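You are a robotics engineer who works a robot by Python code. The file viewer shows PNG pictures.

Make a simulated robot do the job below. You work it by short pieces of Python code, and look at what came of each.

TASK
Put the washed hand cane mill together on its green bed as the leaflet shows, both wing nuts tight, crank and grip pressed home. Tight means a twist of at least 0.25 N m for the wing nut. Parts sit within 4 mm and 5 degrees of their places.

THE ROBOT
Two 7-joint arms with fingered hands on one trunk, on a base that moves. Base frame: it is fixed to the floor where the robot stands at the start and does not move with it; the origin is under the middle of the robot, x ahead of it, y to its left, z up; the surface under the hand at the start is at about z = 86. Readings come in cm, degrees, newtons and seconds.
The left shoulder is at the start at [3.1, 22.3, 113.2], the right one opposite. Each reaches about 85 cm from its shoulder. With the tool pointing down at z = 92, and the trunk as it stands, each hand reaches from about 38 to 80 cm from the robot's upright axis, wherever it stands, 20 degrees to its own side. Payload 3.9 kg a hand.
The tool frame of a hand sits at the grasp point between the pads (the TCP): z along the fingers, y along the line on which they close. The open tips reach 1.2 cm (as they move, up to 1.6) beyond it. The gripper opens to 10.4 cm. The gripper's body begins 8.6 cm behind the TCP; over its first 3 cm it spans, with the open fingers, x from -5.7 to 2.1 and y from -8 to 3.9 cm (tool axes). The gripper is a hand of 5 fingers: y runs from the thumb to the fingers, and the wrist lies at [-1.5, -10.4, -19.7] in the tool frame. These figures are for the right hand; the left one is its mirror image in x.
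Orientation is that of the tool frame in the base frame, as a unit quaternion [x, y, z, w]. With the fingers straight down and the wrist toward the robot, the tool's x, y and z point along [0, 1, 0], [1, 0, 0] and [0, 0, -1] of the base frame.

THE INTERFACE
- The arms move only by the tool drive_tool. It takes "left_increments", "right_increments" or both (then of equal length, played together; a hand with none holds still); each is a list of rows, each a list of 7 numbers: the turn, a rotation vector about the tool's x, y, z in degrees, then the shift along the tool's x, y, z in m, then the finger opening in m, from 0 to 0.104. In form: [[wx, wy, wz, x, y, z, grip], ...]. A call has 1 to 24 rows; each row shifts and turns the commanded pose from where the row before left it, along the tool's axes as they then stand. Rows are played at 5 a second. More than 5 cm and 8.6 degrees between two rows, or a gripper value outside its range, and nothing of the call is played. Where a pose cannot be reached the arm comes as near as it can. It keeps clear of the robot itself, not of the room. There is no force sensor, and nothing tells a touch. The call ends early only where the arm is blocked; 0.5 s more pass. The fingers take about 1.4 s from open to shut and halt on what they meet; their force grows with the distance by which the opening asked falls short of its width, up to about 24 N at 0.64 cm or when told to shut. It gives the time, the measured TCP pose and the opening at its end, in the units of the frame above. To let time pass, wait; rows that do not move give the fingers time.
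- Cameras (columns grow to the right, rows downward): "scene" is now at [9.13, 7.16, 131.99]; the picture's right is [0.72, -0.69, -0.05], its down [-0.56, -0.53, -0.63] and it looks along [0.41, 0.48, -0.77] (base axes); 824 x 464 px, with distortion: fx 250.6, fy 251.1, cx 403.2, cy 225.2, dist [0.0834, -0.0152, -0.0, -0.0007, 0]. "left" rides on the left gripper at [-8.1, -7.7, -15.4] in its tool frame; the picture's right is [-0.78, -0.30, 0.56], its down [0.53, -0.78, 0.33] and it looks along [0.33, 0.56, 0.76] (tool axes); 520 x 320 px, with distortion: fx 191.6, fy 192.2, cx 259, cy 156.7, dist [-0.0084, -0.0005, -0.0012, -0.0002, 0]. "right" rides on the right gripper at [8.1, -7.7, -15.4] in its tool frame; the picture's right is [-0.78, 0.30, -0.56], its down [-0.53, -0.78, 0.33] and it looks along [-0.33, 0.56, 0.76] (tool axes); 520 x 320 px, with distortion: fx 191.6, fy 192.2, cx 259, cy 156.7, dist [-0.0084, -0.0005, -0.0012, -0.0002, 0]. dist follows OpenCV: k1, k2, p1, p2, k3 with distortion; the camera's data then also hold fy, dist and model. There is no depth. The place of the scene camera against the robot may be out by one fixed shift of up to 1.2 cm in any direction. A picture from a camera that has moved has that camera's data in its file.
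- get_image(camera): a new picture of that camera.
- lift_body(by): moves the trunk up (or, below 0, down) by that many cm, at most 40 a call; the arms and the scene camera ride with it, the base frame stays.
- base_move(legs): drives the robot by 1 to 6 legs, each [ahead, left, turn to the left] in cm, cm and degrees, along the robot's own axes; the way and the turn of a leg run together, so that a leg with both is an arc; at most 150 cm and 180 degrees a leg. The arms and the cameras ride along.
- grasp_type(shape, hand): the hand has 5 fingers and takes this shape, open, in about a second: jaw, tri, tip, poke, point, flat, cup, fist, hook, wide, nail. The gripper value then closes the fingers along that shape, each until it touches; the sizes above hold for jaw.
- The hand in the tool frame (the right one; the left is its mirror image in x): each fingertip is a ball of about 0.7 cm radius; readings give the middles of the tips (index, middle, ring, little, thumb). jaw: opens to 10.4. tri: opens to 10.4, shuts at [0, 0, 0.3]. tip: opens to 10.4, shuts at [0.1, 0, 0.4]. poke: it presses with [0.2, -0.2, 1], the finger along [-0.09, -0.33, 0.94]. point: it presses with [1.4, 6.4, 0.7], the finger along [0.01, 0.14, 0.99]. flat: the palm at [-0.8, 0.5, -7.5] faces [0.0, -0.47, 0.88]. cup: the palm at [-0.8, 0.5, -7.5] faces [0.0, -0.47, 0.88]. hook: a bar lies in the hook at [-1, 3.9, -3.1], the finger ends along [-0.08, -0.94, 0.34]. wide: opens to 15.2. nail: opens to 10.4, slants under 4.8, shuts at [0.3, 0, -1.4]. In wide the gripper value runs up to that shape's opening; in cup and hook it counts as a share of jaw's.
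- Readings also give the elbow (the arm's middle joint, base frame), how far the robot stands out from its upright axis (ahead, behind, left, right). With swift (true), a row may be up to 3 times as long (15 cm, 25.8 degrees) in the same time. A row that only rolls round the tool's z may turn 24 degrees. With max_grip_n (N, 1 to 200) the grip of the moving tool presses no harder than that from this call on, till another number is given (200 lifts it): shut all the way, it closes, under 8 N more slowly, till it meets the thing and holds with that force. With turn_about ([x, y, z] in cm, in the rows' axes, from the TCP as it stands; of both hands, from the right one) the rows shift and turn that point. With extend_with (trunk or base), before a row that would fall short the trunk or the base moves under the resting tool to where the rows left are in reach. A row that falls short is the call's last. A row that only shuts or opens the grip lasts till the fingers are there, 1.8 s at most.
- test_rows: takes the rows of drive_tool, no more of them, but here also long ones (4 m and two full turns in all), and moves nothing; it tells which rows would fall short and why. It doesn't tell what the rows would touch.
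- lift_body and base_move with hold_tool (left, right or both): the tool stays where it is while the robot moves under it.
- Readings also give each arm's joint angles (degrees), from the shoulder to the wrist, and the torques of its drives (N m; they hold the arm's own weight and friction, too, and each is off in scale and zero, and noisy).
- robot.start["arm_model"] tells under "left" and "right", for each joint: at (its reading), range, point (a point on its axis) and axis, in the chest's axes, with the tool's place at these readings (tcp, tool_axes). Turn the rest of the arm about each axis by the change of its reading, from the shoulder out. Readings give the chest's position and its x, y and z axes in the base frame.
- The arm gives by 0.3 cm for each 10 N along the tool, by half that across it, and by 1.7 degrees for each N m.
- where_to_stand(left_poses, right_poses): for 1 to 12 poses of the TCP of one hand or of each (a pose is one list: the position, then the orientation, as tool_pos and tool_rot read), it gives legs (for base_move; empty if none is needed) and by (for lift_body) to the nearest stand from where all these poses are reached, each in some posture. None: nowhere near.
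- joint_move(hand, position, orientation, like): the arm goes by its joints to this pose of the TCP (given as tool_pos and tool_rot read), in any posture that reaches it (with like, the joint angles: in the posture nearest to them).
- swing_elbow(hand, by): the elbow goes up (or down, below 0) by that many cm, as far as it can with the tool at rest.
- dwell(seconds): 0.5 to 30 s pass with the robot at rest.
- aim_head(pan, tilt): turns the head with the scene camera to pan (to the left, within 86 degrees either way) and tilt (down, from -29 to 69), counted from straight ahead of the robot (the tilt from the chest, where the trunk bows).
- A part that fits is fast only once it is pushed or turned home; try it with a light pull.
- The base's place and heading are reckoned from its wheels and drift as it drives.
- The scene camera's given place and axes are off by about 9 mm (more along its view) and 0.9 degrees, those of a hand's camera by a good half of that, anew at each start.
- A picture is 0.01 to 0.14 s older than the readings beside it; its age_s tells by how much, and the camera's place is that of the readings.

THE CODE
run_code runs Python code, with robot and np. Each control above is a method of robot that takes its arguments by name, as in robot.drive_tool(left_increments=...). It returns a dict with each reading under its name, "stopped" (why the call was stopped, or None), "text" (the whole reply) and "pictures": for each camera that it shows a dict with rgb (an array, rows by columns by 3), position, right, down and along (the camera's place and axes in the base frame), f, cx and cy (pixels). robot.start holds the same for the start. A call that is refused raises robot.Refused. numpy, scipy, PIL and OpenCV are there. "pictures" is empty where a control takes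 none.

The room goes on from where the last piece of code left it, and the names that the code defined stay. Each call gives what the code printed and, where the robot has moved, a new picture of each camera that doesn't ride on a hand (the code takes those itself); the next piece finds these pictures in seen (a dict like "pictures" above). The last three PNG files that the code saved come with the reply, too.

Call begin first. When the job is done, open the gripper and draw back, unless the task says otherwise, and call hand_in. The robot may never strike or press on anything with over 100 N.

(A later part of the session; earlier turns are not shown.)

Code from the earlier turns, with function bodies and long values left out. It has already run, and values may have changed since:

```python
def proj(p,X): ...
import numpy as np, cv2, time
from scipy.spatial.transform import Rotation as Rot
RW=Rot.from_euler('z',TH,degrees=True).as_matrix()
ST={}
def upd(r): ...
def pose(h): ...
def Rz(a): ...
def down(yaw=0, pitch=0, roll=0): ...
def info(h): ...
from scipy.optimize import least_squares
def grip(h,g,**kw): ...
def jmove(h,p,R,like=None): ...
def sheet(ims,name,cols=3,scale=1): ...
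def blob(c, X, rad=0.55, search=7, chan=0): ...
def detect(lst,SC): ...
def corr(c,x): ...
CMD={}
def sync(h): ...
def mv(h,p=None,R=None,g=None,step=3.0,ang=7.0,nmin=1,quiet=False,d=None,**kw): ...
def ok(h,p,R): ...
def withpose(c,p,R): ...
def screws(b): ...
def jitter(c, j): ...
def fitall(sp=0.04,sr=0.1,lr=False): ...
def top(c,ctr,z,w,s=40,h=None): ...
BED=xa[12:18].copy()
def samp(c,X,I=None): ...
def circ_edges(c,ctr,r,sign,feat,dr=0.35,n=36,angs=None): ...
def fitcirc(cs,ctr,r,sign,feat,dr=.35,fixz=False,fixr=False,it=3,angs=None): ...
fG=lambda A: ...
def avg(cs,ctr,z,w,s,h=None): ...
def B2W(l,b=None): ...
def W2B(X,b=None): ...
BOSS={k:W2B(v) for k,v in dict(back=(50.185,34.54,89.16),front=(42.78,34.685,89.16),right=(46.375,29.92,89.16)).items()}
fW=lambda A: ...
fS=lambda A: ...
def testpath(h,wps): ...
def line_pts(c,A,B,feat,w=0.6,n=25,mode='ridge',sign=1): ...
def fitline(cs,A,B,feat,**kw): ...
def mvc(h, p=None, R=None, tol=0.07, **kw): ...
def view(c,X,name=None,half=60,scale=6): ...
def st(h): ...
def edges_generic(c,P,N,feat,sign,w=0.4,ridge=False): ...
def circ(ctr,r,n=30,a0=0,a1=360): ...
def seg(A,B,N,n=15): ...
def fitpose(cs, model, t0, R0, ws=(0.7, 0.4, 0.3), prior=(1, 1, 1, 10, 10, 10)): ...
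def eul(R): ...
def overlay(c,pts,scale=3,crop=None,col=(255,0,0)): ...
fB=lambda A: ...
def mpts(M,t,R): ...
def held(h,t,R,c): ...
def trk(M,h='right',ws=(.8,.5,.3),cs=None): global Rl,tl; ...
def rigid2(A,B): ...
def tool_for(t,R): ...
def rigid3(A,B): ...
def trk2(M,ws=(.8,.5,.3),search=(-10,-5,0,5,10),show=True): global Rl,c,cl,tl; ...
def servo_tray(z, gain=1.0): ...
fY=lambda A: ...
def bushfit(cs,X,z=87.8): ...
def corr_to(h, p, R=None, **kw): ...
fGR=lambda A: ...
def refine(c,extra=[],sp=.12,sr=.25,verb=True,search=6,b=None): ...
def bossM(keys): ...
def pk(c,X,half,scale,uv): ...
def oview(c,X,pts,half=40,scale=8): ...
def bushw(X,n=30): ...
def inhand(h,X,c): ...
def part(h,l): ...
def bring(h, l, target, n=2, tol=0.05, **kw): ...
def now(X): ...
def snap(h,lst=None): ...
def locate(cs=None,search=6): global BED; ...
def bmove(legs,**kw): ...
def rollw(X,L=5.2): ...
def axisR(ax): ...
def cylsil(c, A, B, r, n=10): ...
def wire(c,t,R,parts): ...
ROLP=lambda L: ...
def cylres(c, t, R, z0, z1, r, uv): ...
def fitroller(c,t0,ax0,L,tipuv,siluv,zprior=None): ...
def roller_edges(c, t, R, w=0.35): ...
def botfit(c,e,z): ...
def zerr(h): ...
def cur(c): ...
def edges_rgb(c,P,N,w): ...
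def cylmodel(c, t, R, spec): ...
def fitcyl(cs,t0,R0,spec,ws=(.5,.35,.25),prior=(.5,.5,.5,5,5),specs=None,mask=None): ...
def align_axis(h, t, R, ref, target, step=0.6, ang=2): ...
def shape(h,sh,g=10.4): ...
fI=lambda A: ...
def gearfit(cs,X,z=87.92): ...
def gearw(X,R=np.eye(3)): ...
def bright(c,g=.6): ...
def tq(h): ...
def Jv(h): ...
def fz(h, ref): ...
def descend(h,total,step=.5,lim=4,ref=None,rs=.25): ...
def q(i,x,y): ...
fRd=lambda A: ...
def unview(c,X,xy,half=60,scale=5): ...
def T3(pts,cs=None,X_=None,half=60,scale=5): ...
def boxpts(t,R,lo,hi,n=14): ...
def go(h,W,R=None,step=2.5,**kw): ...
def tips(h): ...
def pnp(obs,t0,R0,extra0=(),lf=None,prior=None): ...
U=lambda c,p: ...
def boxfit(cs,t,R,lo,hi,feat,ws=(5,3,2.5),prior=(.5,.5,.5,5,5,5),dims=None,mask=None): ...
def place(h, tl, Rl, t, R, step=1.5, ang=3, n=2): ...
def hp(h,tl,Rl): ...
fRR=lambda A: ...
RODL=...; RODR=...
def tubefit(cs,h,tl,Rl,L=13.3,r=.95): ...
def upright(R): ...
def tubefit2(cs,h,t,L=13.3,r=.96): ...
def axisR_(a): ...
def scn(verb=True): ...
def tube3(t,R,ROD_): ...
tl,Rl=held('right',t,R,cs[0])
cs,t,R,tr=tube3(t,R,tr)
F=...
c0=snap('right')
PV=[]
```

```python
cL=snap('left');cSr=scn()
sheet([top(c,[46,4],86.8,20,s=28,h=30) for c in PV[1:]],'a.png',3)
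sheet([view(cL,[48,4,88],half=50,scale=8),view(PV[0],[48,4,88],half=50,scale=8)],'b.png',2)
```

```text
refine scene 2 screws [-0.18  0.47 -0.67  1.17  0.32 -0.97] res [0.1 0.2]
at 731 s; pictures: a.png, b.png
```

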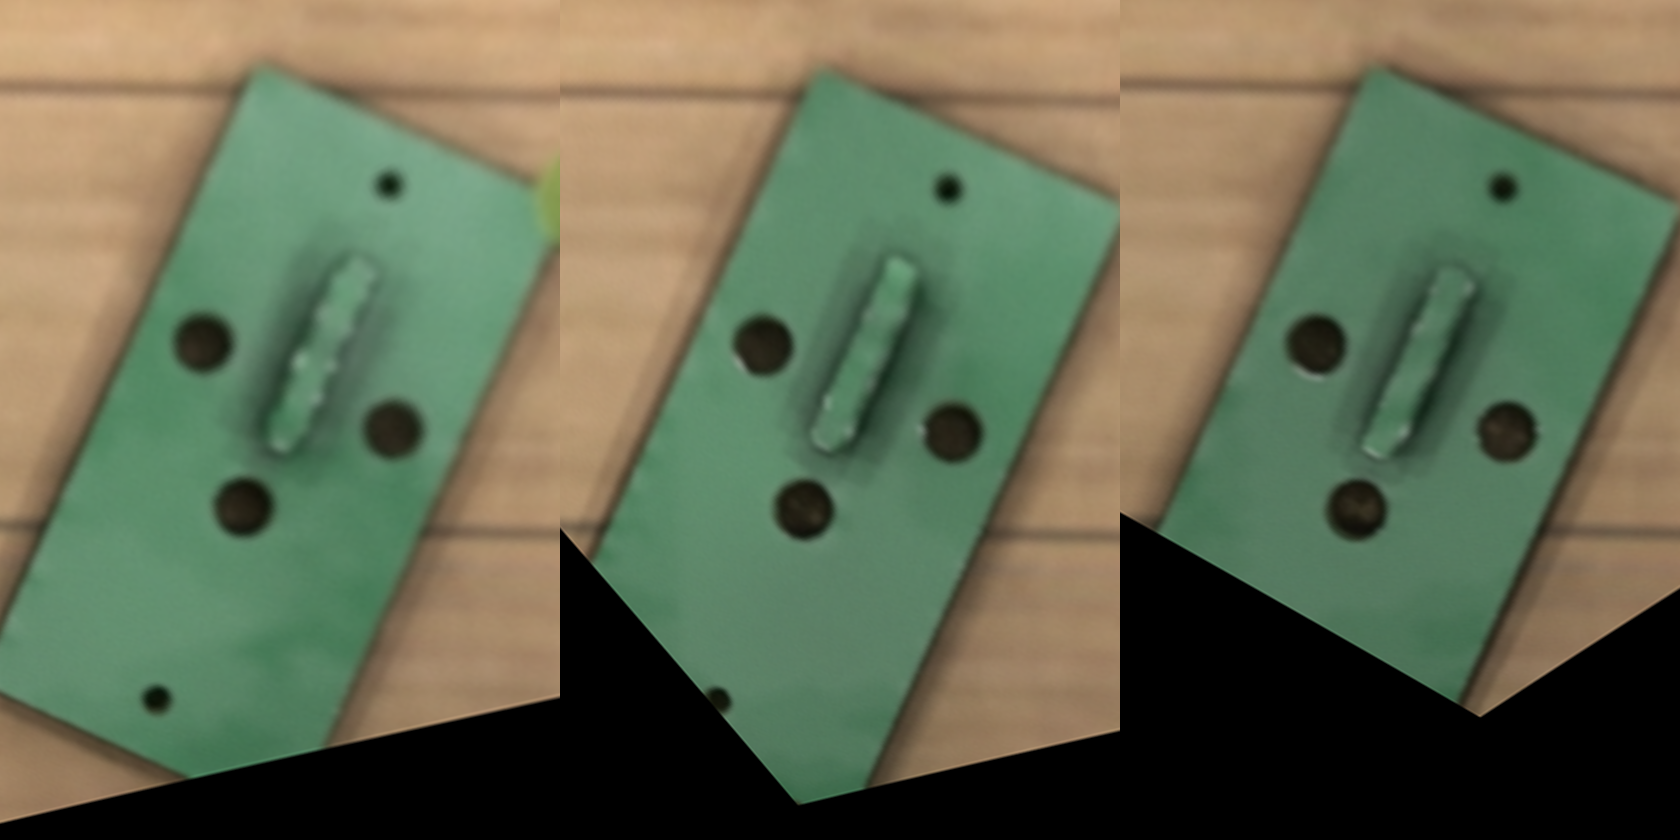

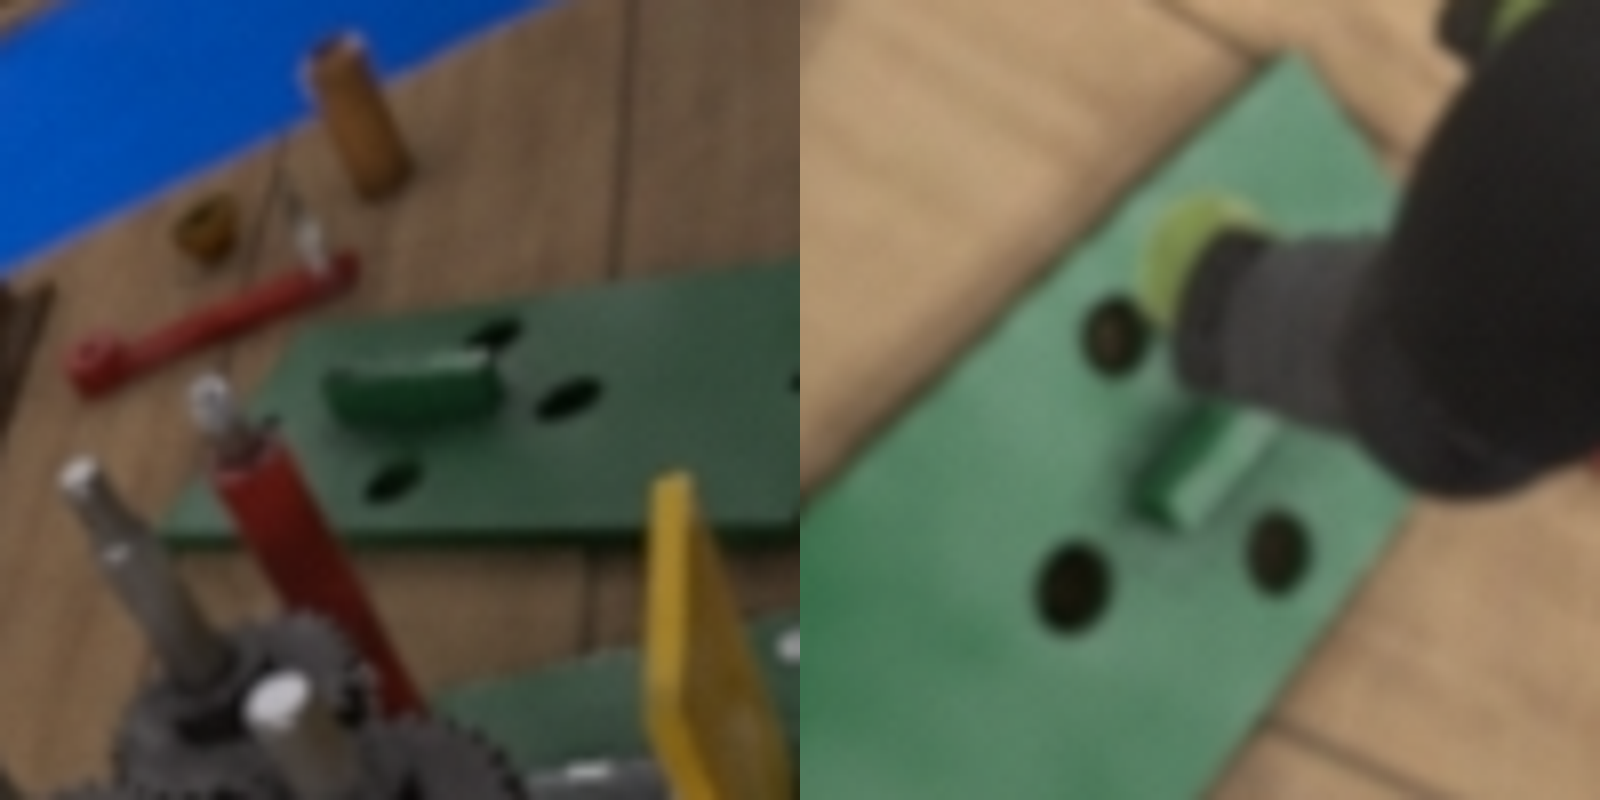

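```python
def px2w(x,y): return [46+15-y/28,4+10-x/28,86.8]
H0={'rodL':(389,186,.5),'front':(203,344,1.05),'back':(393,430,1.05),'right':(243,507,1.05),'rodR':(156,699,.5)}
HC={}
for k,(x,y,r) in H0.items():
    cs=PV[1:] if k!='rodR' else PV[:2]
    xx,m=fitcirc(cs,px2w(x,y),r,1,fI,dr=.3,fixz=(k=='rodR'));HC[k]=xx;print(k,xx.round(2),m.round(3))
a=HC['rodL'][:2]-HC['rodR'][:2];print('len',np.linalg.norm(a),'dir',np.degrees(np.arctan2(a[1],a[0])))
PYAW=np.degrees(np.arctan2(a[1],a[0]))-90;PC=np.r_[(HC['rodL'][:2]+HC['rodR'][:2])/2,86.75];RP=Rz(PYAW)
for k in HC: print(k,(RP.T@(HC[k][:3]-PC)).round(2))
print('bosses',[(k,(Rz(BED[3]).T@(B2W(BOSS[k])-(RODL+RODR)/2)).round(2)) for k in BOSS])
for x,y in [(260,62),(560,203),(0,690)]: print((RP.T@(np.array(px2w(x,y))-PC)).round(2))
def pw(l): return RP@np.array(l,float)+PC
rib=lambda h:boxpts(PC,RP,[-.65,.3,0],[.65,6.7,h],10)
out=boxpts(PC,RP,[-6,-12.2,-.8],[6,12.2,0],20)
sheet([oview(c,pw([0,3.5,1]),[rib(2.2),out],half=37,scale=8) for c in (cL,PV[0],PV[1],PV[2],PV[3],cSr)],'a.png',3)
```

```text
rodL [54.23  0.23 87.07  0.45] 0.056
front [48.67  6.77 86.96  1.05] 0.05
back [45.57  0.12 87.44  1.03] 0.057
right [42.86  5.4  87.5   1.04] 0.043
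rodR [36.04  8.4  86.8   0.47] 0.031
len 19.932212821950614 dir -24.16723173838802
rodL [0.   9.97 0.32]
front [-3.68  2.22  0.21]
back [3.65 2.11 0.69]
right [-0.05 -2.52  0.75]
rodR [-0.   -9.97  0.05]
bosses [('back', array([  3.71,   2.18, -14.05])), ('front', array([ -3.7 ,   2.17, -14.05])), ('right', array([ -0.01,  -2.52, -14.05]))]
[-5.95 12.29  0.05]
[ 5.88 12.08  0.05]
[ -5.24 -11.98   0.05]
at 731 s; pictures: a.png
```

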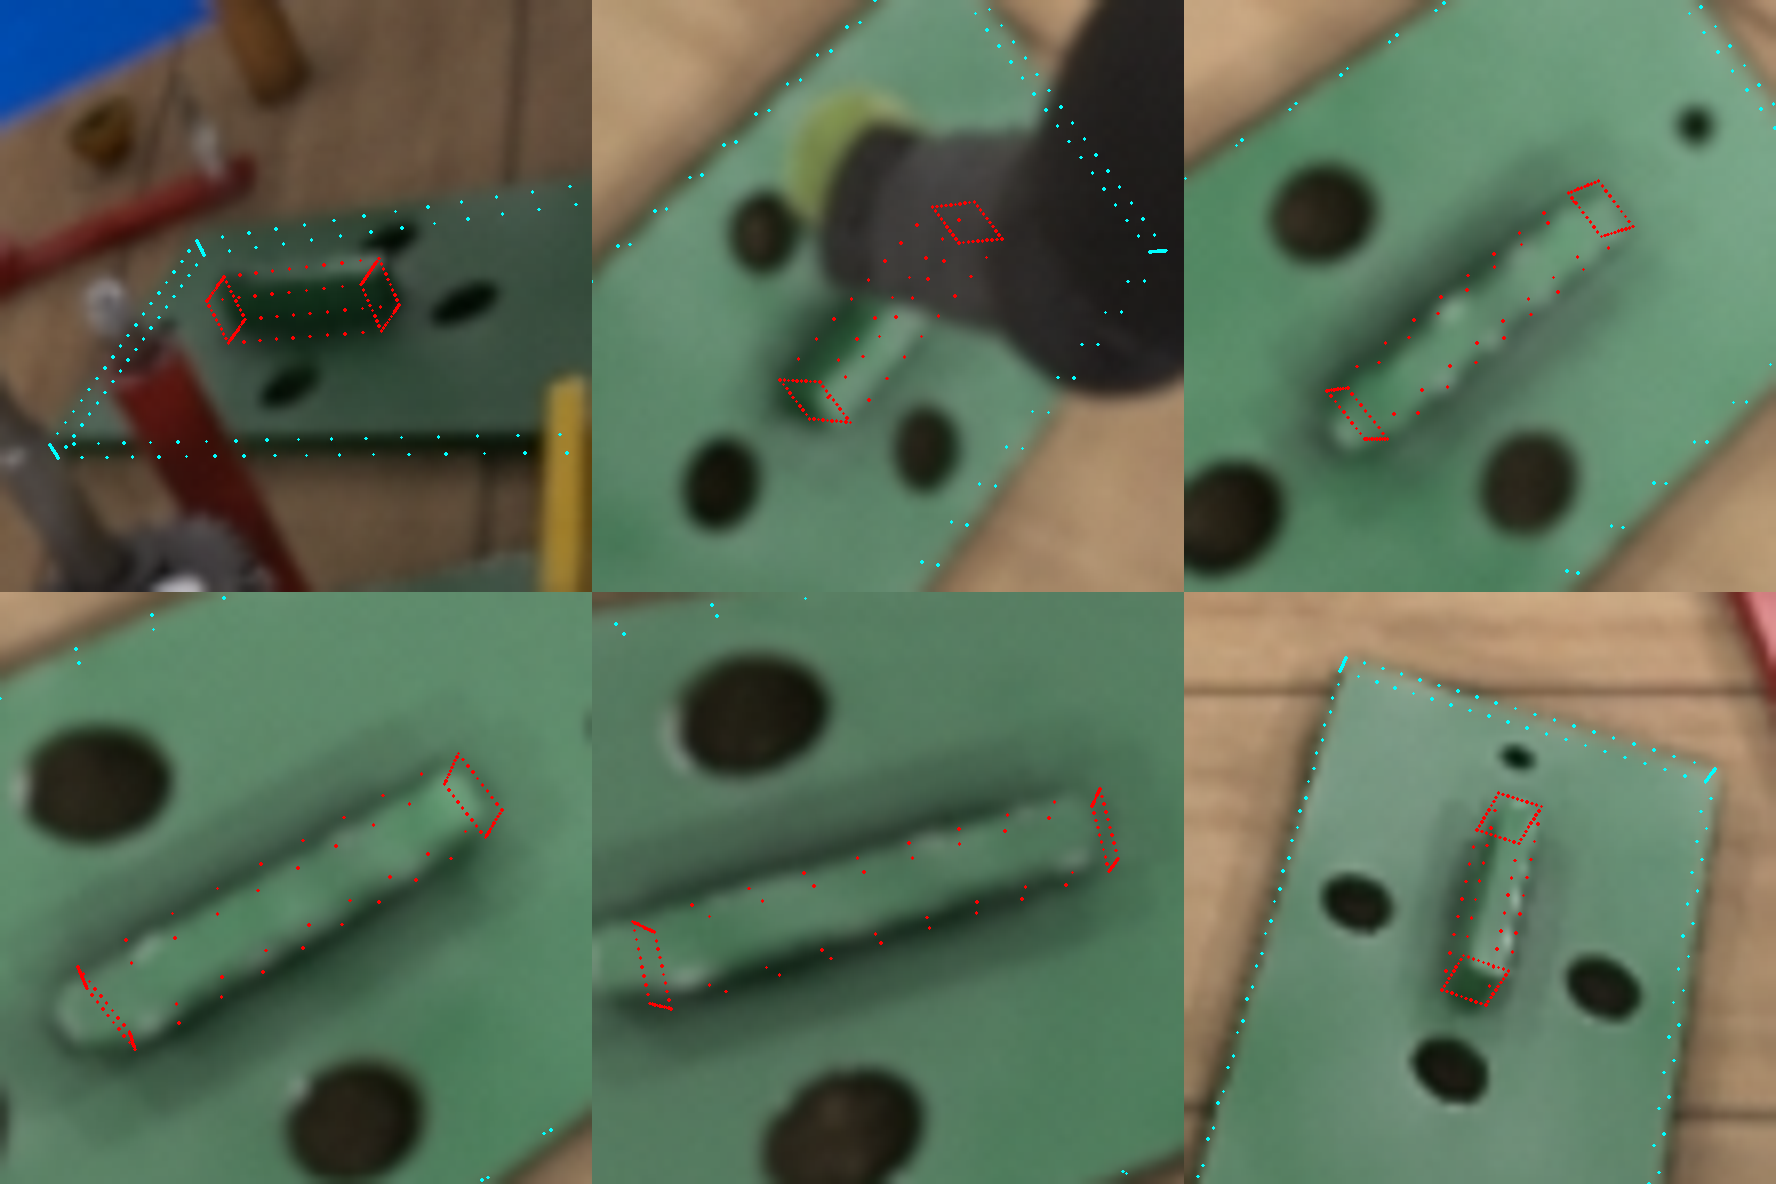

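```python
PC[2]=86.85
G=pw([0,1.0,1.3]);print(G.round(2),PYAW)
MID=(RODL+RODR)/2
Rp=down(PYAW,0);Rf=down(-.94,0)
print(info('left'))
W=[([46,40,116],down(-80,5)),([46,15,116],down(PYAW,0)),([*G[:2],100],Rp),(G,Rp),([*G[:2],112],Rp),([46,15,113],down(-70,0)),([46.3,28,113],down(-30,0)),([46.35,33.5,112],Rf),([46.35,33.5,103],Rf)]
for i in range(1,len(W)+1):
    print(i,end=' ');
    if not testpath('left',W[:i]):break
print(ok('left',G,Rp),ok('left',[46.35,33.5,112],Rf),ok('left',[46.35,33.5,103],Rf))
```

```text
[46.05  3.91 88.15] -114.16723173838801
left p=[ 43.73  51.96 112.95] yaw,pitch,roll=[-57.9  20.1   0.1] g=0.65 q=[70.9, 88.5, -67.6, 126.4, 118.5, -40.6, -32.7] elbow=[ 11.  84. 126.]
1 2 every row is in reach
2 4 every row is in reach
3 6 every row is in reach
4 7 every row is in reach
5 9 every row is in reach
6 11 every row is in reach
7 13 every row is in reach
8 15 every row is in reach
9 16 every row is in reach
True True True
at 731 s; pictures: scene
```

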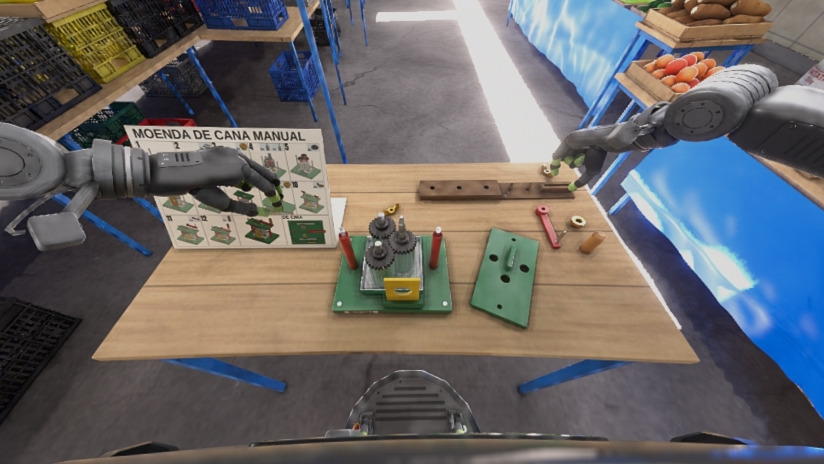

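```python
go('right',[([54,-20,108],down(45,5))],step=4)
go('left',[([46,40,118],down(-80,5)),([46,15,116],down(PYAW,0)),([*G[:2],108],Rp)],g=3.2,step=4)
go('left',[([*G[:2],97],Rp)],step=2)
cL=snap('left');cR=snap('right');tips('left')
def wrist(h):
    p,R=pose(h);return p+R@[(1.5 if h=='left' else -1.5),-10.4,-19.7]
print(wrist('left').round(1))
sheet([cL,cR],'a.png',2,1.7)
```

```text
2 every row is in reach
right p=[ 54.05 -20.1  108.05] yaw,pitch,roll=[44.8  5.2  0.3] g=3.56 q=[89.2, 80.6, -89.4, 76.2, 124.4, -63.9, -57.0] elbow=[ 16. -26. 127.]
5 every row is in reach
left p=[ 46.12   3.82 108.08] yaw,pitch,roll=[-114.     0.2    0.1] g=3.28 q=[89.1, -14.1, -86.8, 57.2, 114.2, -65.9, -48.7] elbow=[ 40.  41. 127.]
1 every row is in reach
left p=[46.04  3.92 97.06] yaw,pitch,roll=[-114.1   -0.     0. ] g=3.28 q=[79.6, -15.1, -94.0, 54.1, 112.3, -58.4, -54.9] elbow=[ 39.  41. 121.]
[[-0.82, 2.23, 0.38], [0.88, 2.31, 0.35], [2.53, -0.65, -5.56], [3.84, -0.75, -6.1], [-0.01, -2.36, 0.32]]
[ 51.7  12.8 116.8]
at 741 s; pictures: scene, a.png
```

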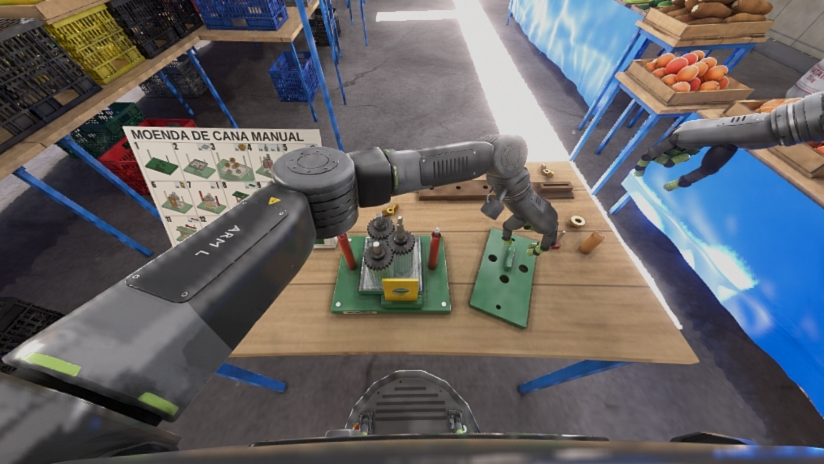

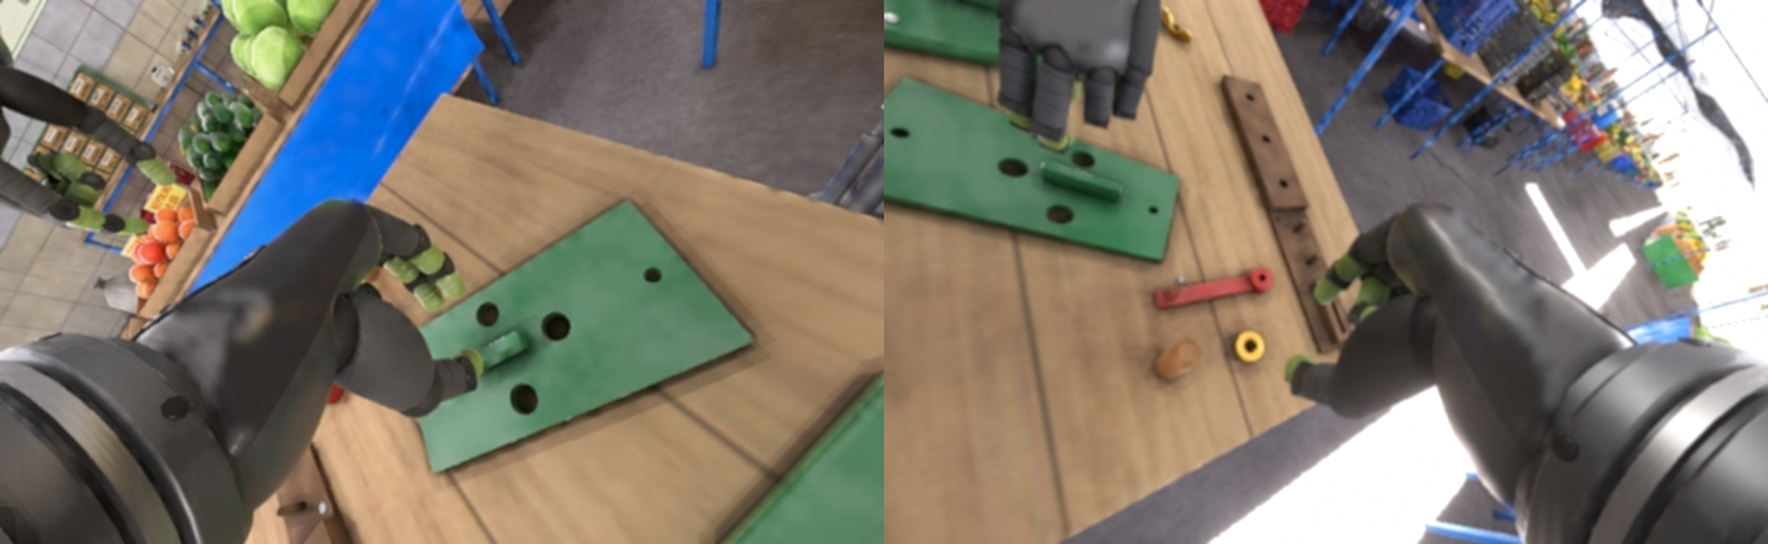

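```python
def elbow(h):
    return RW.T@np.array(ST[h+'_elbow'],float)
def clear(h,pts=None):
    e,w=elbow(h),wrist(h);o=[]
    for X_ in (pts or [[46.29,30,107.2],RODR,RODL,[42.68,34.75,103.5]]):
        s_=np.clip((np.array(X_)-e)@(w-e)/((w-e)@(w-e)),0,1);o.append(np.linalg.norm(e+s_*(w-e)-X_).round(1))
    return e.round(0),o
print(clear('left'))
upd(robot.swing_elbow(hand='left',by=10));print(info('left'),clear('left'))
mv('left',[*G[:2],93],step=2);print(clear('left'))
cL=snap('left');cR=snap('right')
sheet([cL,cR],'a.png',2,1.7)
```

```text
(array([ 39.,  41., 121.]), [np.float64(12.1), np.float64(14.9), np.float64(18.9), np.float64(16.3)])
left p=[46.08  3.92 97.07] yaw,pitch,roll=[-114.1    0.1    0. ] g=3.28 q=[98.1, -21.8, -127.7, 54.0, 163.3, -44.7, -74.2] elbow=[ 38.  38. 130.] (array([ 38.,  38., 130.]), [np.float64(16.4), np.float64(17.0), np.float64(26.1), np.float64(22.0)])
left p=[46.04  3.93 92.89] yaw,pitch,roll=[-114.1    0.1   -0.1] g=3.28 q=[89.7, -21.7, -124.9, 49.8, 153.9, -44.8, -72.9] elbow=[ 38.  38. 126.] err [-0.01  0.03 -0.11] [-0.1  0.1  0.1]
(array([ 38.,  38., 126.]), [np.float64(12.7), np.float64(13.2), np.float64(22.6), np.float64(18.3)])
at 744 s; pictures: scene, a.png
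```

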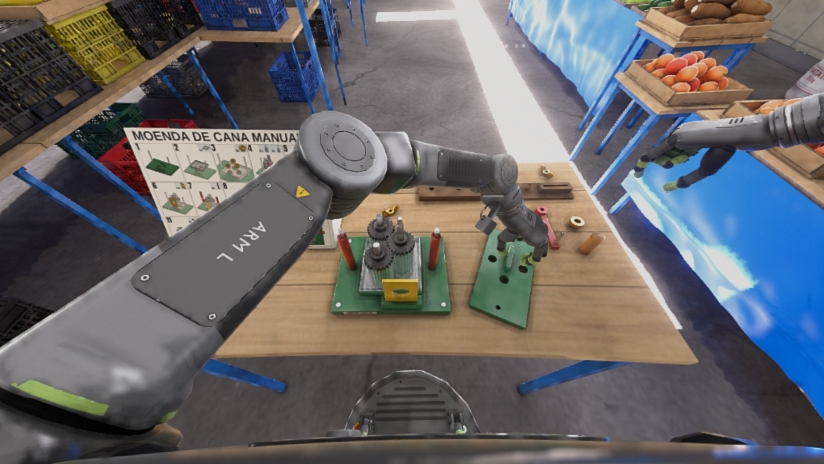

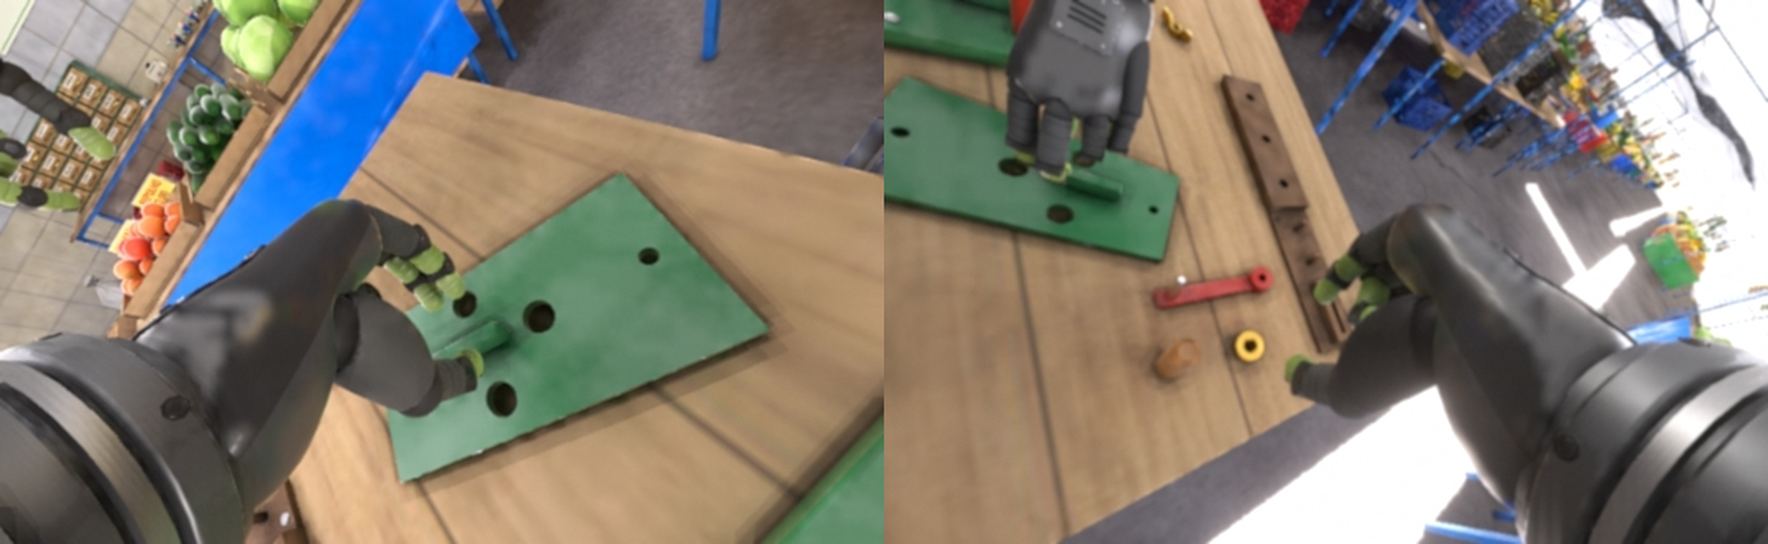

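```python
def platemodel():
    P_=[];N_=[];K=[]
    for k,(x,y,r) in enumerate([(0,10,.53),(0,-10,.53),(-3.7,2.17,1.05),(3.7,2.17,1.05),(0,-2.52,1.05)]):
        a,n=circ([x,y,0],r,16 if r<1 else 22);P_.append(a);N_.append(-n);K+=[k]*len(a)
    for k,(A,B,n,m) in enumerate([((-6,-11.6),(-6,11.6),(-1,0),30),((6,-11.6),(6,11.6),(1,0),30),((-5.6,12.1),(5.6,12.1),(0,1),16),((-5.6,-12.1),(5.6,-12.1),(0,-1),16)]):
        a,n=seg([*A,0],[*B,0],[*n,0],m);P_.append(a);N_.append(n);K+=[5+k]*m
    return np.concatenate(P_),np.concatenate(N_),np.array(K)
PP,PN,PK=platemodel()
def isplate(c,X_):
    A=c['rgb'].astype('f');r_,g_,b_=[samp(c,X_[:,None,:],A[...,i].copy())[:,0] for i in range(3)]
    return (g_>1.15*r_)&(g_>1.1*b_)&(b_>.85*r_)&(g_>30)
def platefit(cs,t0,R0,ws=(.6,.4,.3),prior=(1,1,1,6,6,6),verb=True):
    x=np.zeros(6)
    def T(x): return np.array(t0)+x[:3],Rot.from_rotvec(x[3:],degrees=True).as_matrix()@R0
    for w in ws:
        t,R=T(x);E=[]
        for c in cs:
            Pw=PP@R.T+t;Nw=PN@R.T
            good,uv=edges_rgb(c,Pw,Nw,w);good=good&isplate(c,Pw-(w+.15)*Nw)
            if good.sum()<2:continue
            a=proj(c,Pw[good]);tg=proj(c,Pw[good]+.05*np.cross(Nw[good],R[:,2]))-a;tg/=np.linalg.norm(tg,axis=1)[:,None]
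            E.append((c,PP[good],uv[good],np.c_[-tg[:,1],tg[:,0]],PK[good]))
        def res(x):
            t,R=T(x);return np.r_[np.concatenate([((proj(c,P_@R.T+t)-uv)*n).sum(1) for c,P_,uv,n,k in E]),.5*x/np.array(prior)]
        f=least_squares(res,x,loss='cauchy',f_scale=.4);x=f.x
    t,R=T(x)
    if verb: print('plate',t.round(2),'yaw',np.degrees(np.arctan2(R[1,0],R[0,0])).round(2),'normal',R[:,2].round(3),[len(e[1]) for e in E],np.median(np.abs(f.fun[:-6])).round(2))
    return t,R
for cs in ([cL],[cR],[cL,cR],PV[1:]+[cL,cR]): t,R=platefit(cs,PC,RP)
PC,RP=platefit([cL,cR],PC,RP)
rib=lambda h:boxpts(PC,RP,[-.6,-.4,0],[.6,6.5,h],10)
sheet([oview(c,pw([0,1,1]),[rib(2.0),PP@RP.T+PC],half=55,scale=8) for c in (cL,cR)],'a.png',2)
```

```text
plate [45.21  4.46 86.94] yaw -114.57 normal [0.01 0.02 1.  ] [153] 0.34
plate [45.16  4.02 87.71] yaw -114.6 normal [-0.    0.01  1.  ] [143] 0.25
plate [45.19  4.48 87.04] yaw -114.53 normal [ 0.   -0.01  1.  ] [153, 144] 0.34
plate [45.15  4.41 87.11] yaw -114.72 normal [-0.01 -0.01  1.  ] [178, 156, 145, 148, 144] 0.57
plate [45.19  4.48 87.04] yaw -114.53 normal [ 0.   -0.01  1.  ] [153, 144] 0.34
at 744 s; pictures: a.png
```

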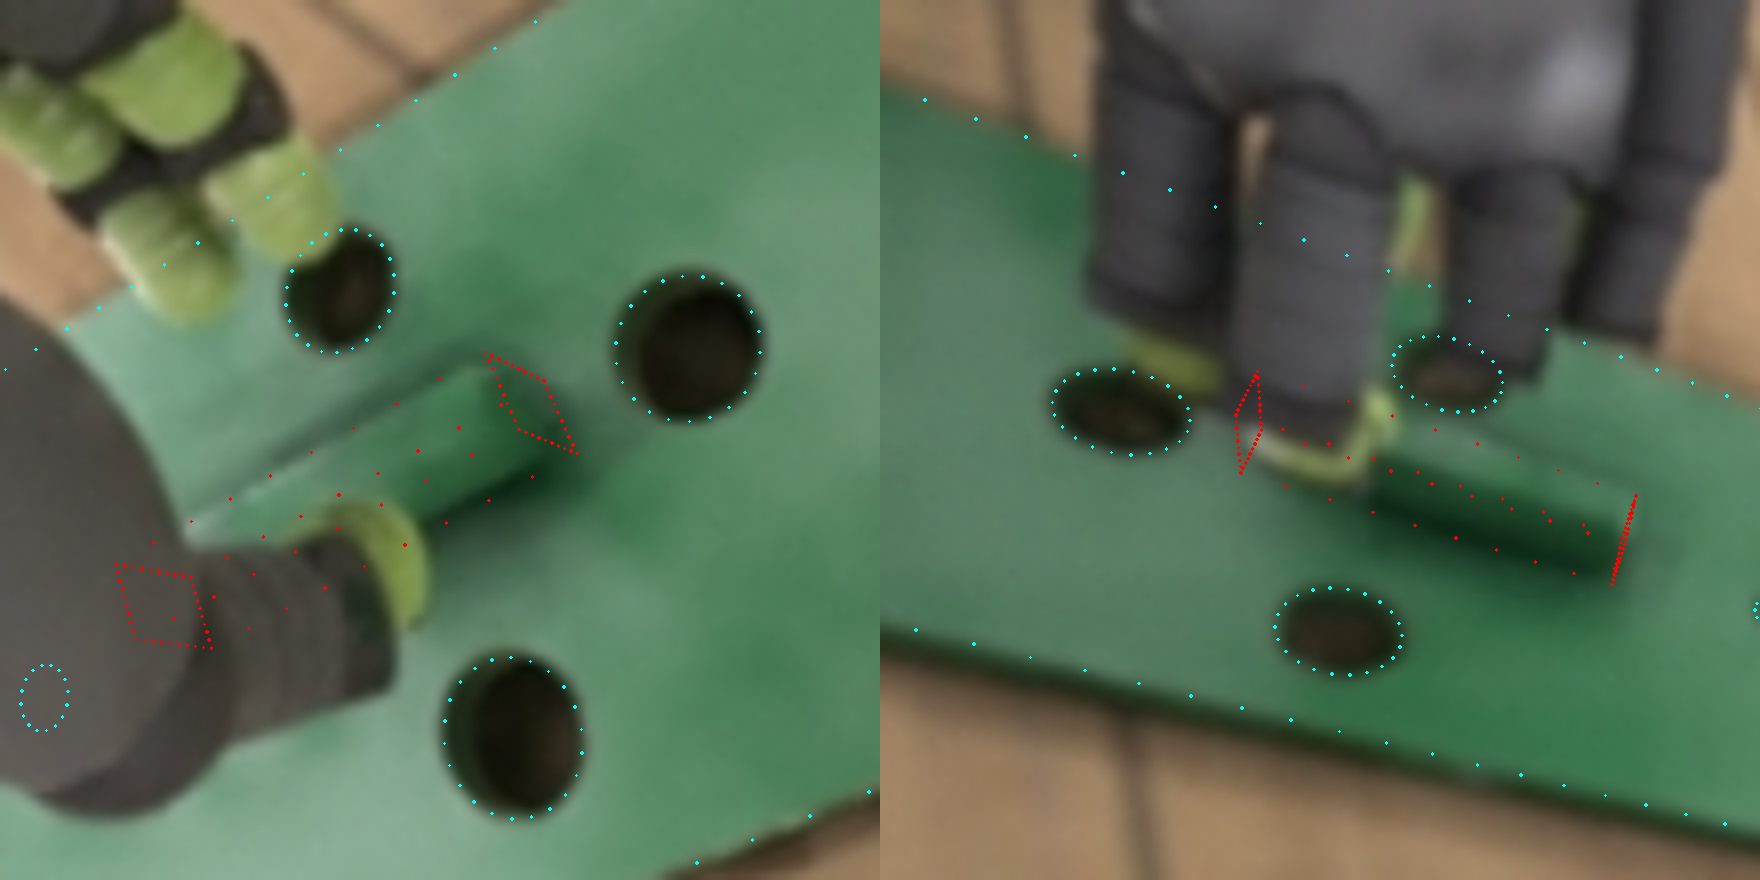

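```python
CS=PV[1:]+[cL,cR];cls=np.array([0,0,1,1,1,2,2,3,3])
for it in range(3):
    E=[]
    for c in CS:
        Pw=PP@RP.T+PC;Nw=PN@RP.T
        good,uv=edges_rgb(c,Pw,Nw,.4);good=good&isplate(c,Pw-.55*Nw)
        a=proj(c,Pw[good]);tg=proj(c,Pw[good]+.05*np.cross(Nw[good],RP[:,2]))-a;tg/=np.linalg.norm(tg,axis=1)[:,None]
        E.append((c,good,uv[good],np.c_[-tg[:,1],tg[:,0]]))
    def res(x):
        P2=PP+PN*x[4:8][cls[PK]][:,None];R=Rz(x[3])@Rz(np.degrees(np.arctan2(RP[1,0],RP[0,0])));J=x[8:].reshape(-1,6)
        return np.r_[np.concatenate([((proj(jitter(c,j),P2[g]@R.T+PC+x[:3])-uv)*n).sum(1) for (c,g,uv,n),j in zip(E,J)]),(J/[.1,.1,.1,.2,.2,.2]).ravel()*2]
    f=least_squares(res,np.zeros(8+6*len(CS)),loss='cauchy',f_scale=.4);x=f.x
    PP=PP+PN*x[4:8][cls[PK]][:,None];PC=PC+x[:3];RP=Rz(x[3])@Rz(np.degrees(np.arctan2(RP[1,0],RP[0,0])))
    print(x[:8].round(2),np.median(np.abs(f.fun)).round(2))
print(PC.round(2),np.degrees(np.arctan2(RP[1,0],RP[0,0])),[np.abs(PP[PK==k]-PP[PK==k].mean(0)).max(0).round(2) for k in (0,2)],PP[PK==6][0],PP[PK==7][0])
for cs in ([cL],[cR],[cL,cR]): t,R=platefit(cs,PC,RP)
```

```text
[-0.03 -0.23 -0.03  0.06  0.07 -0.01  0.03 -0.09] 0.23
[-0.01  0.04  0.12  0.03 -0.   -0.   -0.   -0.01] 0.2
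[ 0.01 -0.02 -0.09 -0.02 -0.    0.    0.01  0.02] 0.21
[45.16  4.28 87.04] -114.45635390228156 [array([0.46, 0.46, 0.  ]), array([1.05, 1.06, 0.  ])] [  6.04 -11.6    0.  ] [-5.6  12.02  0.  ]
plate [45.18  4.46 87.  ] yaw -114.63 normal [0. 0. 1.] [153] 0.24
plate [45.19  4.14 87.56] yaw -114.61 normal [-0.  0.  1.] [146] 0.28
plate [45.19  4.47 87.06] yaw -114.52 normal [ 0.   -0.01  1.  ] [153, 146] 0.28
at 744 s; pictures: none, as the robot has not moved
```

```python
PC,RP=np.array([45.18,4.46,87.0]),Rz(-114.55)
G=pw([0,1.25,1.55]);Rp=down(-114.55,0)
mv('left',G+[0,0,1.5],Rp,g=2.8,step=1.5,quiet=True);print(clear('left'))
bring('left',np.zeros(3),G,step=.8);print(clear('left'))
c0=snap('left')
grip('left',0,max_grip_n=200);upd(robot.dwell(seconds=.8));print(info('left'));tips('left')
cL=snap('left');cR=snap('right');t,R=platefit([cL,cR],PC,RP);tl,Rl=held('left',t,R,cL);c1=cL
ref=tq('left')
mv('left',d=[0,0,1.5],step=.4);print('F',fz('left',ref));tips('left')
def track(h='left',extra=(),**kw):
    global tl,Rl,cL,cR
    cL=snap('left');cR=snap('right');c=cL if h=='left' else cR
    t,R=c['tp']+c['tR']@tl,c['tR']@Rl
    t,R=platefit([cL,cR]+list(extra),t,R,ws=(.9,.6,.4,.3),**kw);tl,Rl=held(h,t,R,c)
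    print('   in hand',tl.round(2),Rot.from_matrix(Rl@np.array([[0,1,0],[1,0,0],[0,0,-1.]])).as_rotvec(degrees=True).round(1),'g',ST[h+'_grip_width'],'t',ST['time_s'])
    return t,R
t,R=track();upd(robot.dwell(seconds=2));t,R=track()
sheet([view(c,G,half=50,scale=6) for c in (c0,c1,cL)],'a.png',3)
sheet([oview(c,t,[PP@R.T+t],half=110,scale=4) for c in (cL,cR)],'b.png',2)
```

```text
(array([ 38.,  37., 122.]), [np.float64(10.0), np.float64(10.5), np.float64(19.9), np.float64(15.3)])
at [46.44  4.03 88.48] off [ 0.12  0.09 -0.07]
(array([ 37.,  37., 120.]), [np.float64(8.6), np.float64(9.0), np.float64(18.7), np.float64(13.8)])
left p=[46.44  3.89 88.45] yaw,pitch,roll=[-114.6    0.1    0. ] g=0.36 q=[79.2, -21.7, -118.3, 42.0, 140.6, -48.1, -73.2] elbow=[ 38.  37. 120.]
[[-1.02, 1.08, 0.42], [0.55, 1.08, 0.39], [2.48, -0.51, -6.49], [3.5, -0.61, -7.04], [-0.17, -0.73, 0.32]]
plate [45.16  4.48 87.05] yaw -114.75 normal [ 0. -0.  1.] [144, 131] 0.32
left p=[46.28  4.06 89.87] yaw,pitch,roll=[-114.6   -0.1    0.1] g=0.29 q=[78.6, -19.5, -110.9, 45.2, 130.6, -50.1, -68.0] elbow=[ 38.  38. 120.] err [-0.03  0.02 -0.14] [ 0.1 -0.1 -0. ]
F -10.848545742089046
[[-1.02, 1.08, 0.42], [0.46, 1.08, 0.38], [2.54, -0.55, -6.41], [3.61, -0.68, -7.07], [-0.17, -0.73, 0.32]]
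plate [45.29  4.58 88.39] yaw -115.43 normal [-0.09  0.03  0.99] [144, 131] 0.35
   in hand [-1.12 -0.06  1.48] [0.8 5.5 0.9] g 0.29 t 749.8
plate [45.27  4.45 88.32] yaw -110.2 normal [-0.09  0.04  0.99] [150, 126] 0.38
   in hand [-1.03  0.03  1.53] [ 0.   5.7 -4.5] g 0.4 t 751.8
at 752 s; pictures: scene, a.png, b.png
```

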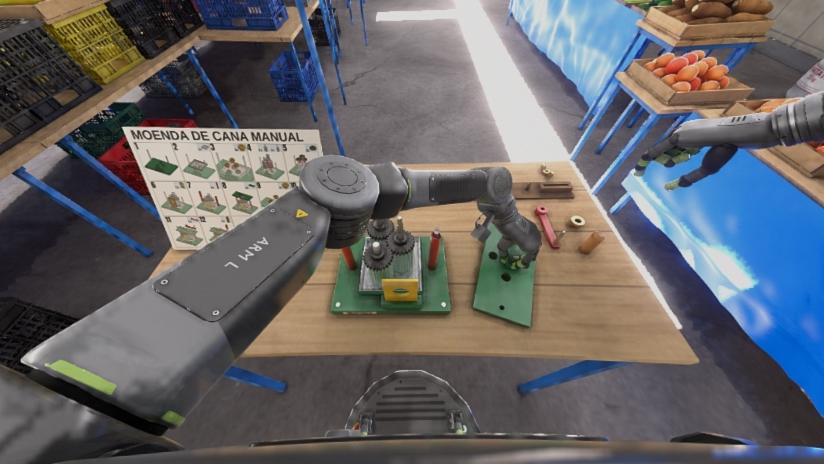

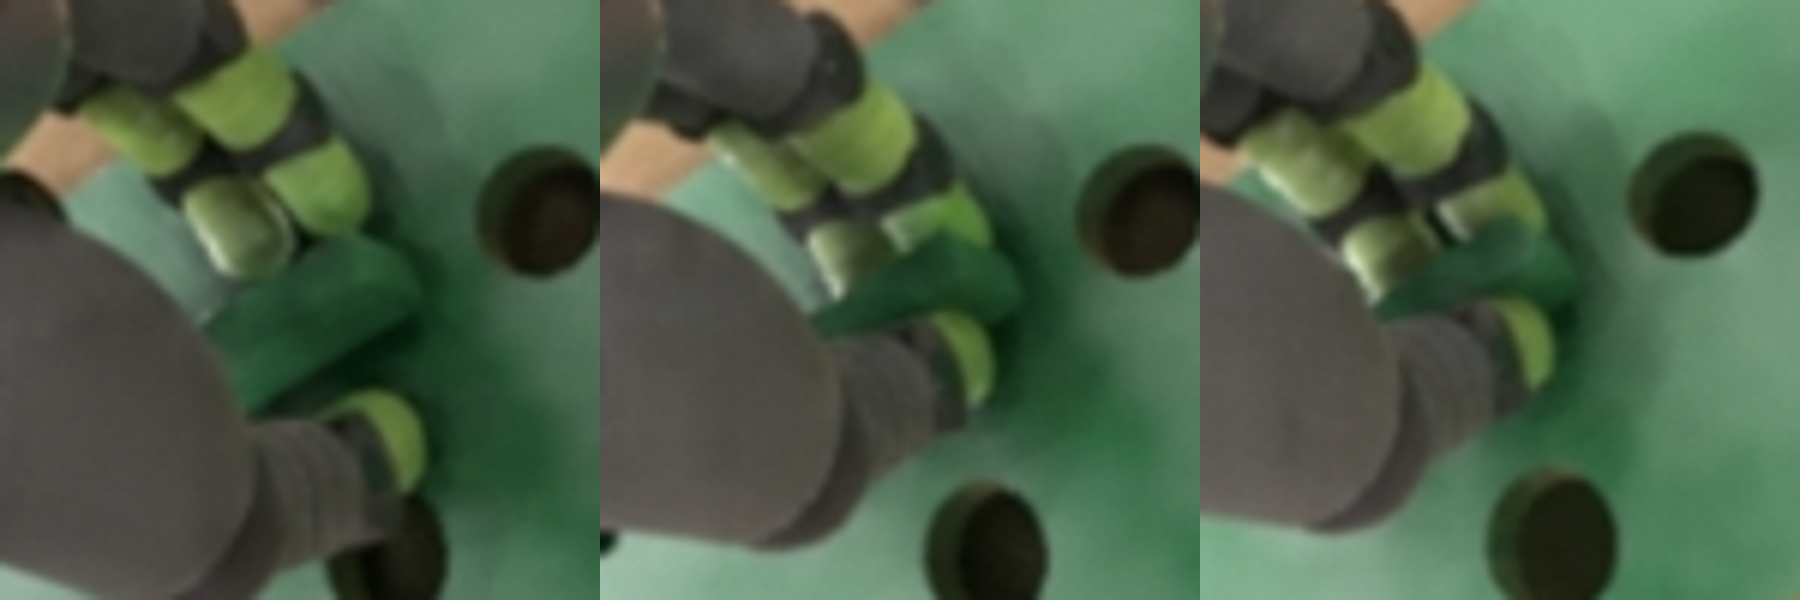

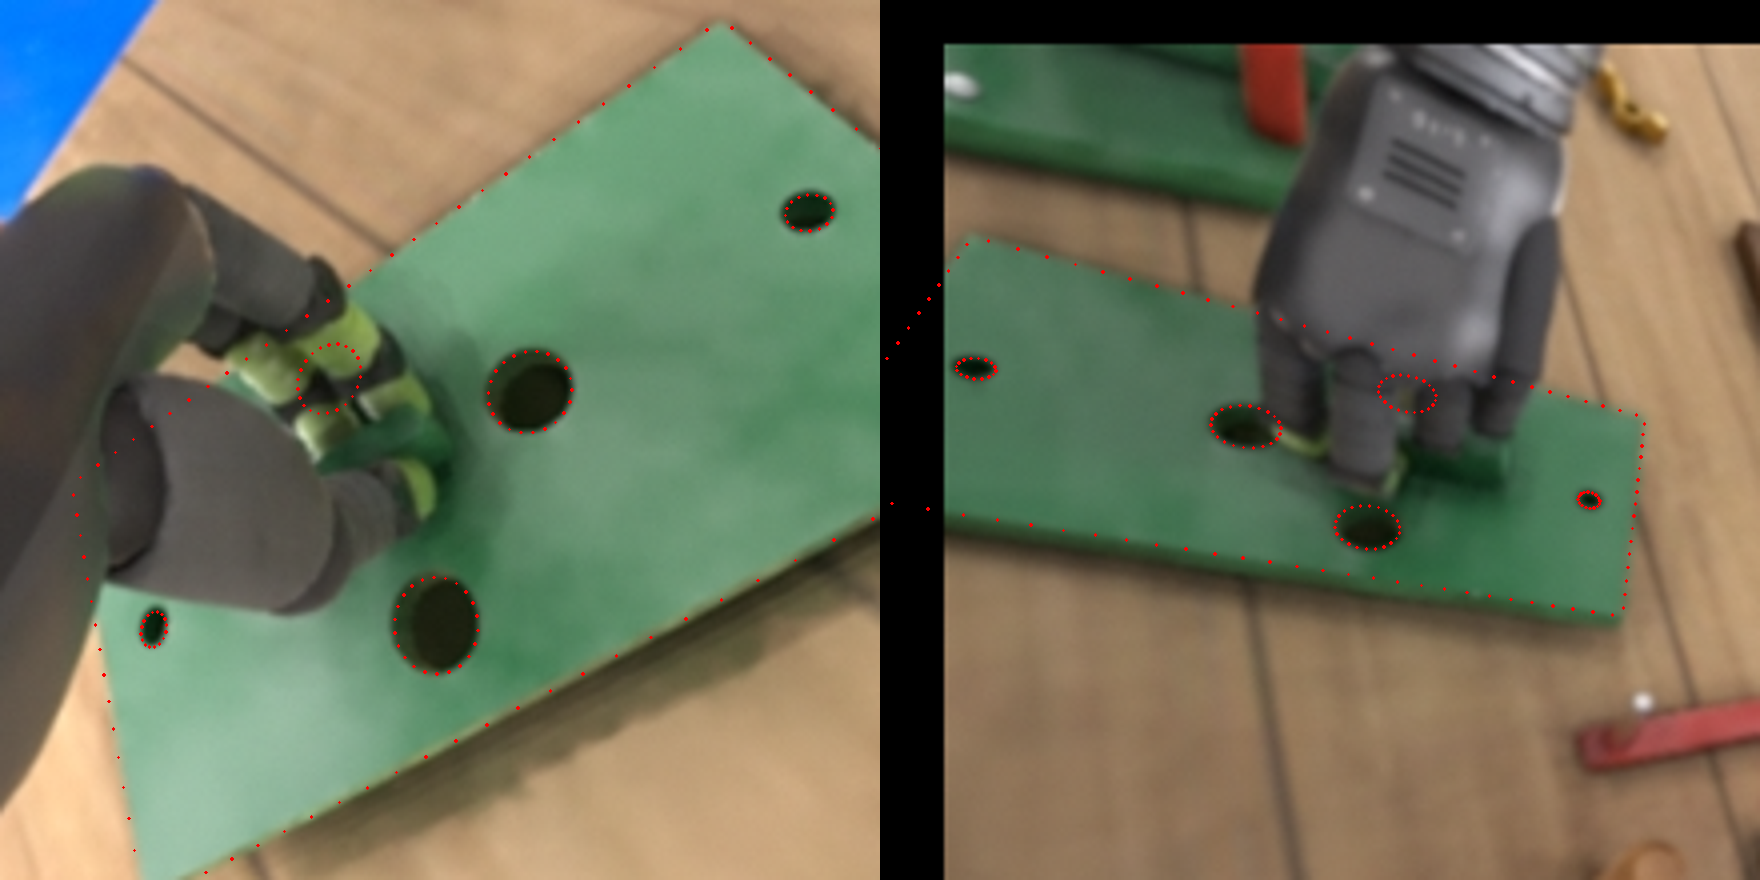

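```python
p,Rh=CMD['left']
W=[(p,down(-60,0))]
if testpath('left',W):
    mv('left',p,down(-85,0),ang=3);print(clear('left'));t,R=track()
    mv('left',p,down(-60,0),ang=3);print(clear('left'));t,R=track()
sheet([oview(c,t,[PP@R.T+t],half=110,scale=4) for c in (cL,cR)],'b.png',2)
```

```text
3 every row is in reach
left p=[46.32  4.   89.98] yaw,pitch,roll=[-85.    0.2  -0.1] g=0.29 q=[80.7, -12.1, -111.0, 66.1, 95.6, -31.8, -9.9] elbow=[ 40.  42. 121.] err [ 0.01 -0.05 -0.03] [-0.2  0.   0. ]
(array([ 40.,  42., 121.]), [np.float64(8.3), np.float64(8.9), np.float64(17.0), np.float64(13.1)])
plate [45.18  3.94 88.32] yaw -86.7 normal [-0.09 -0.03  1.  ] [143, 129] 0.33
   in hand [-1.14 -0.05  1.66] [1.5 5.1 1.8] g 0.29 t 754.4
left p=[46.27  3.98 89.97] yaw,pitch,roll=[-60.    0.1  -0.3] g=0.3 q=[73.3, -9.9, -102.0, 75.0, 52.9, -45.6, 39.5] elbow=[ 39.  44. 117.] err [-0.04 -0.06 -0.04] [-0.2  0.2  0. ]
(array([ 39.,  44., 117.]), [np.float64(8.3), np.float64(9.5), np.float64(14.9), np.float64(11.2)])
plate [45.28  3.4  88.33] yaw -62.69 normal [-0.08 -0.05  0.99] [143, 148] 0.4
   in hand [-1.14  0.01  1.64] [0.4 5.7 2.7] g 0.3 t 756.6
at 757 s; pictures: scene, b.png
```

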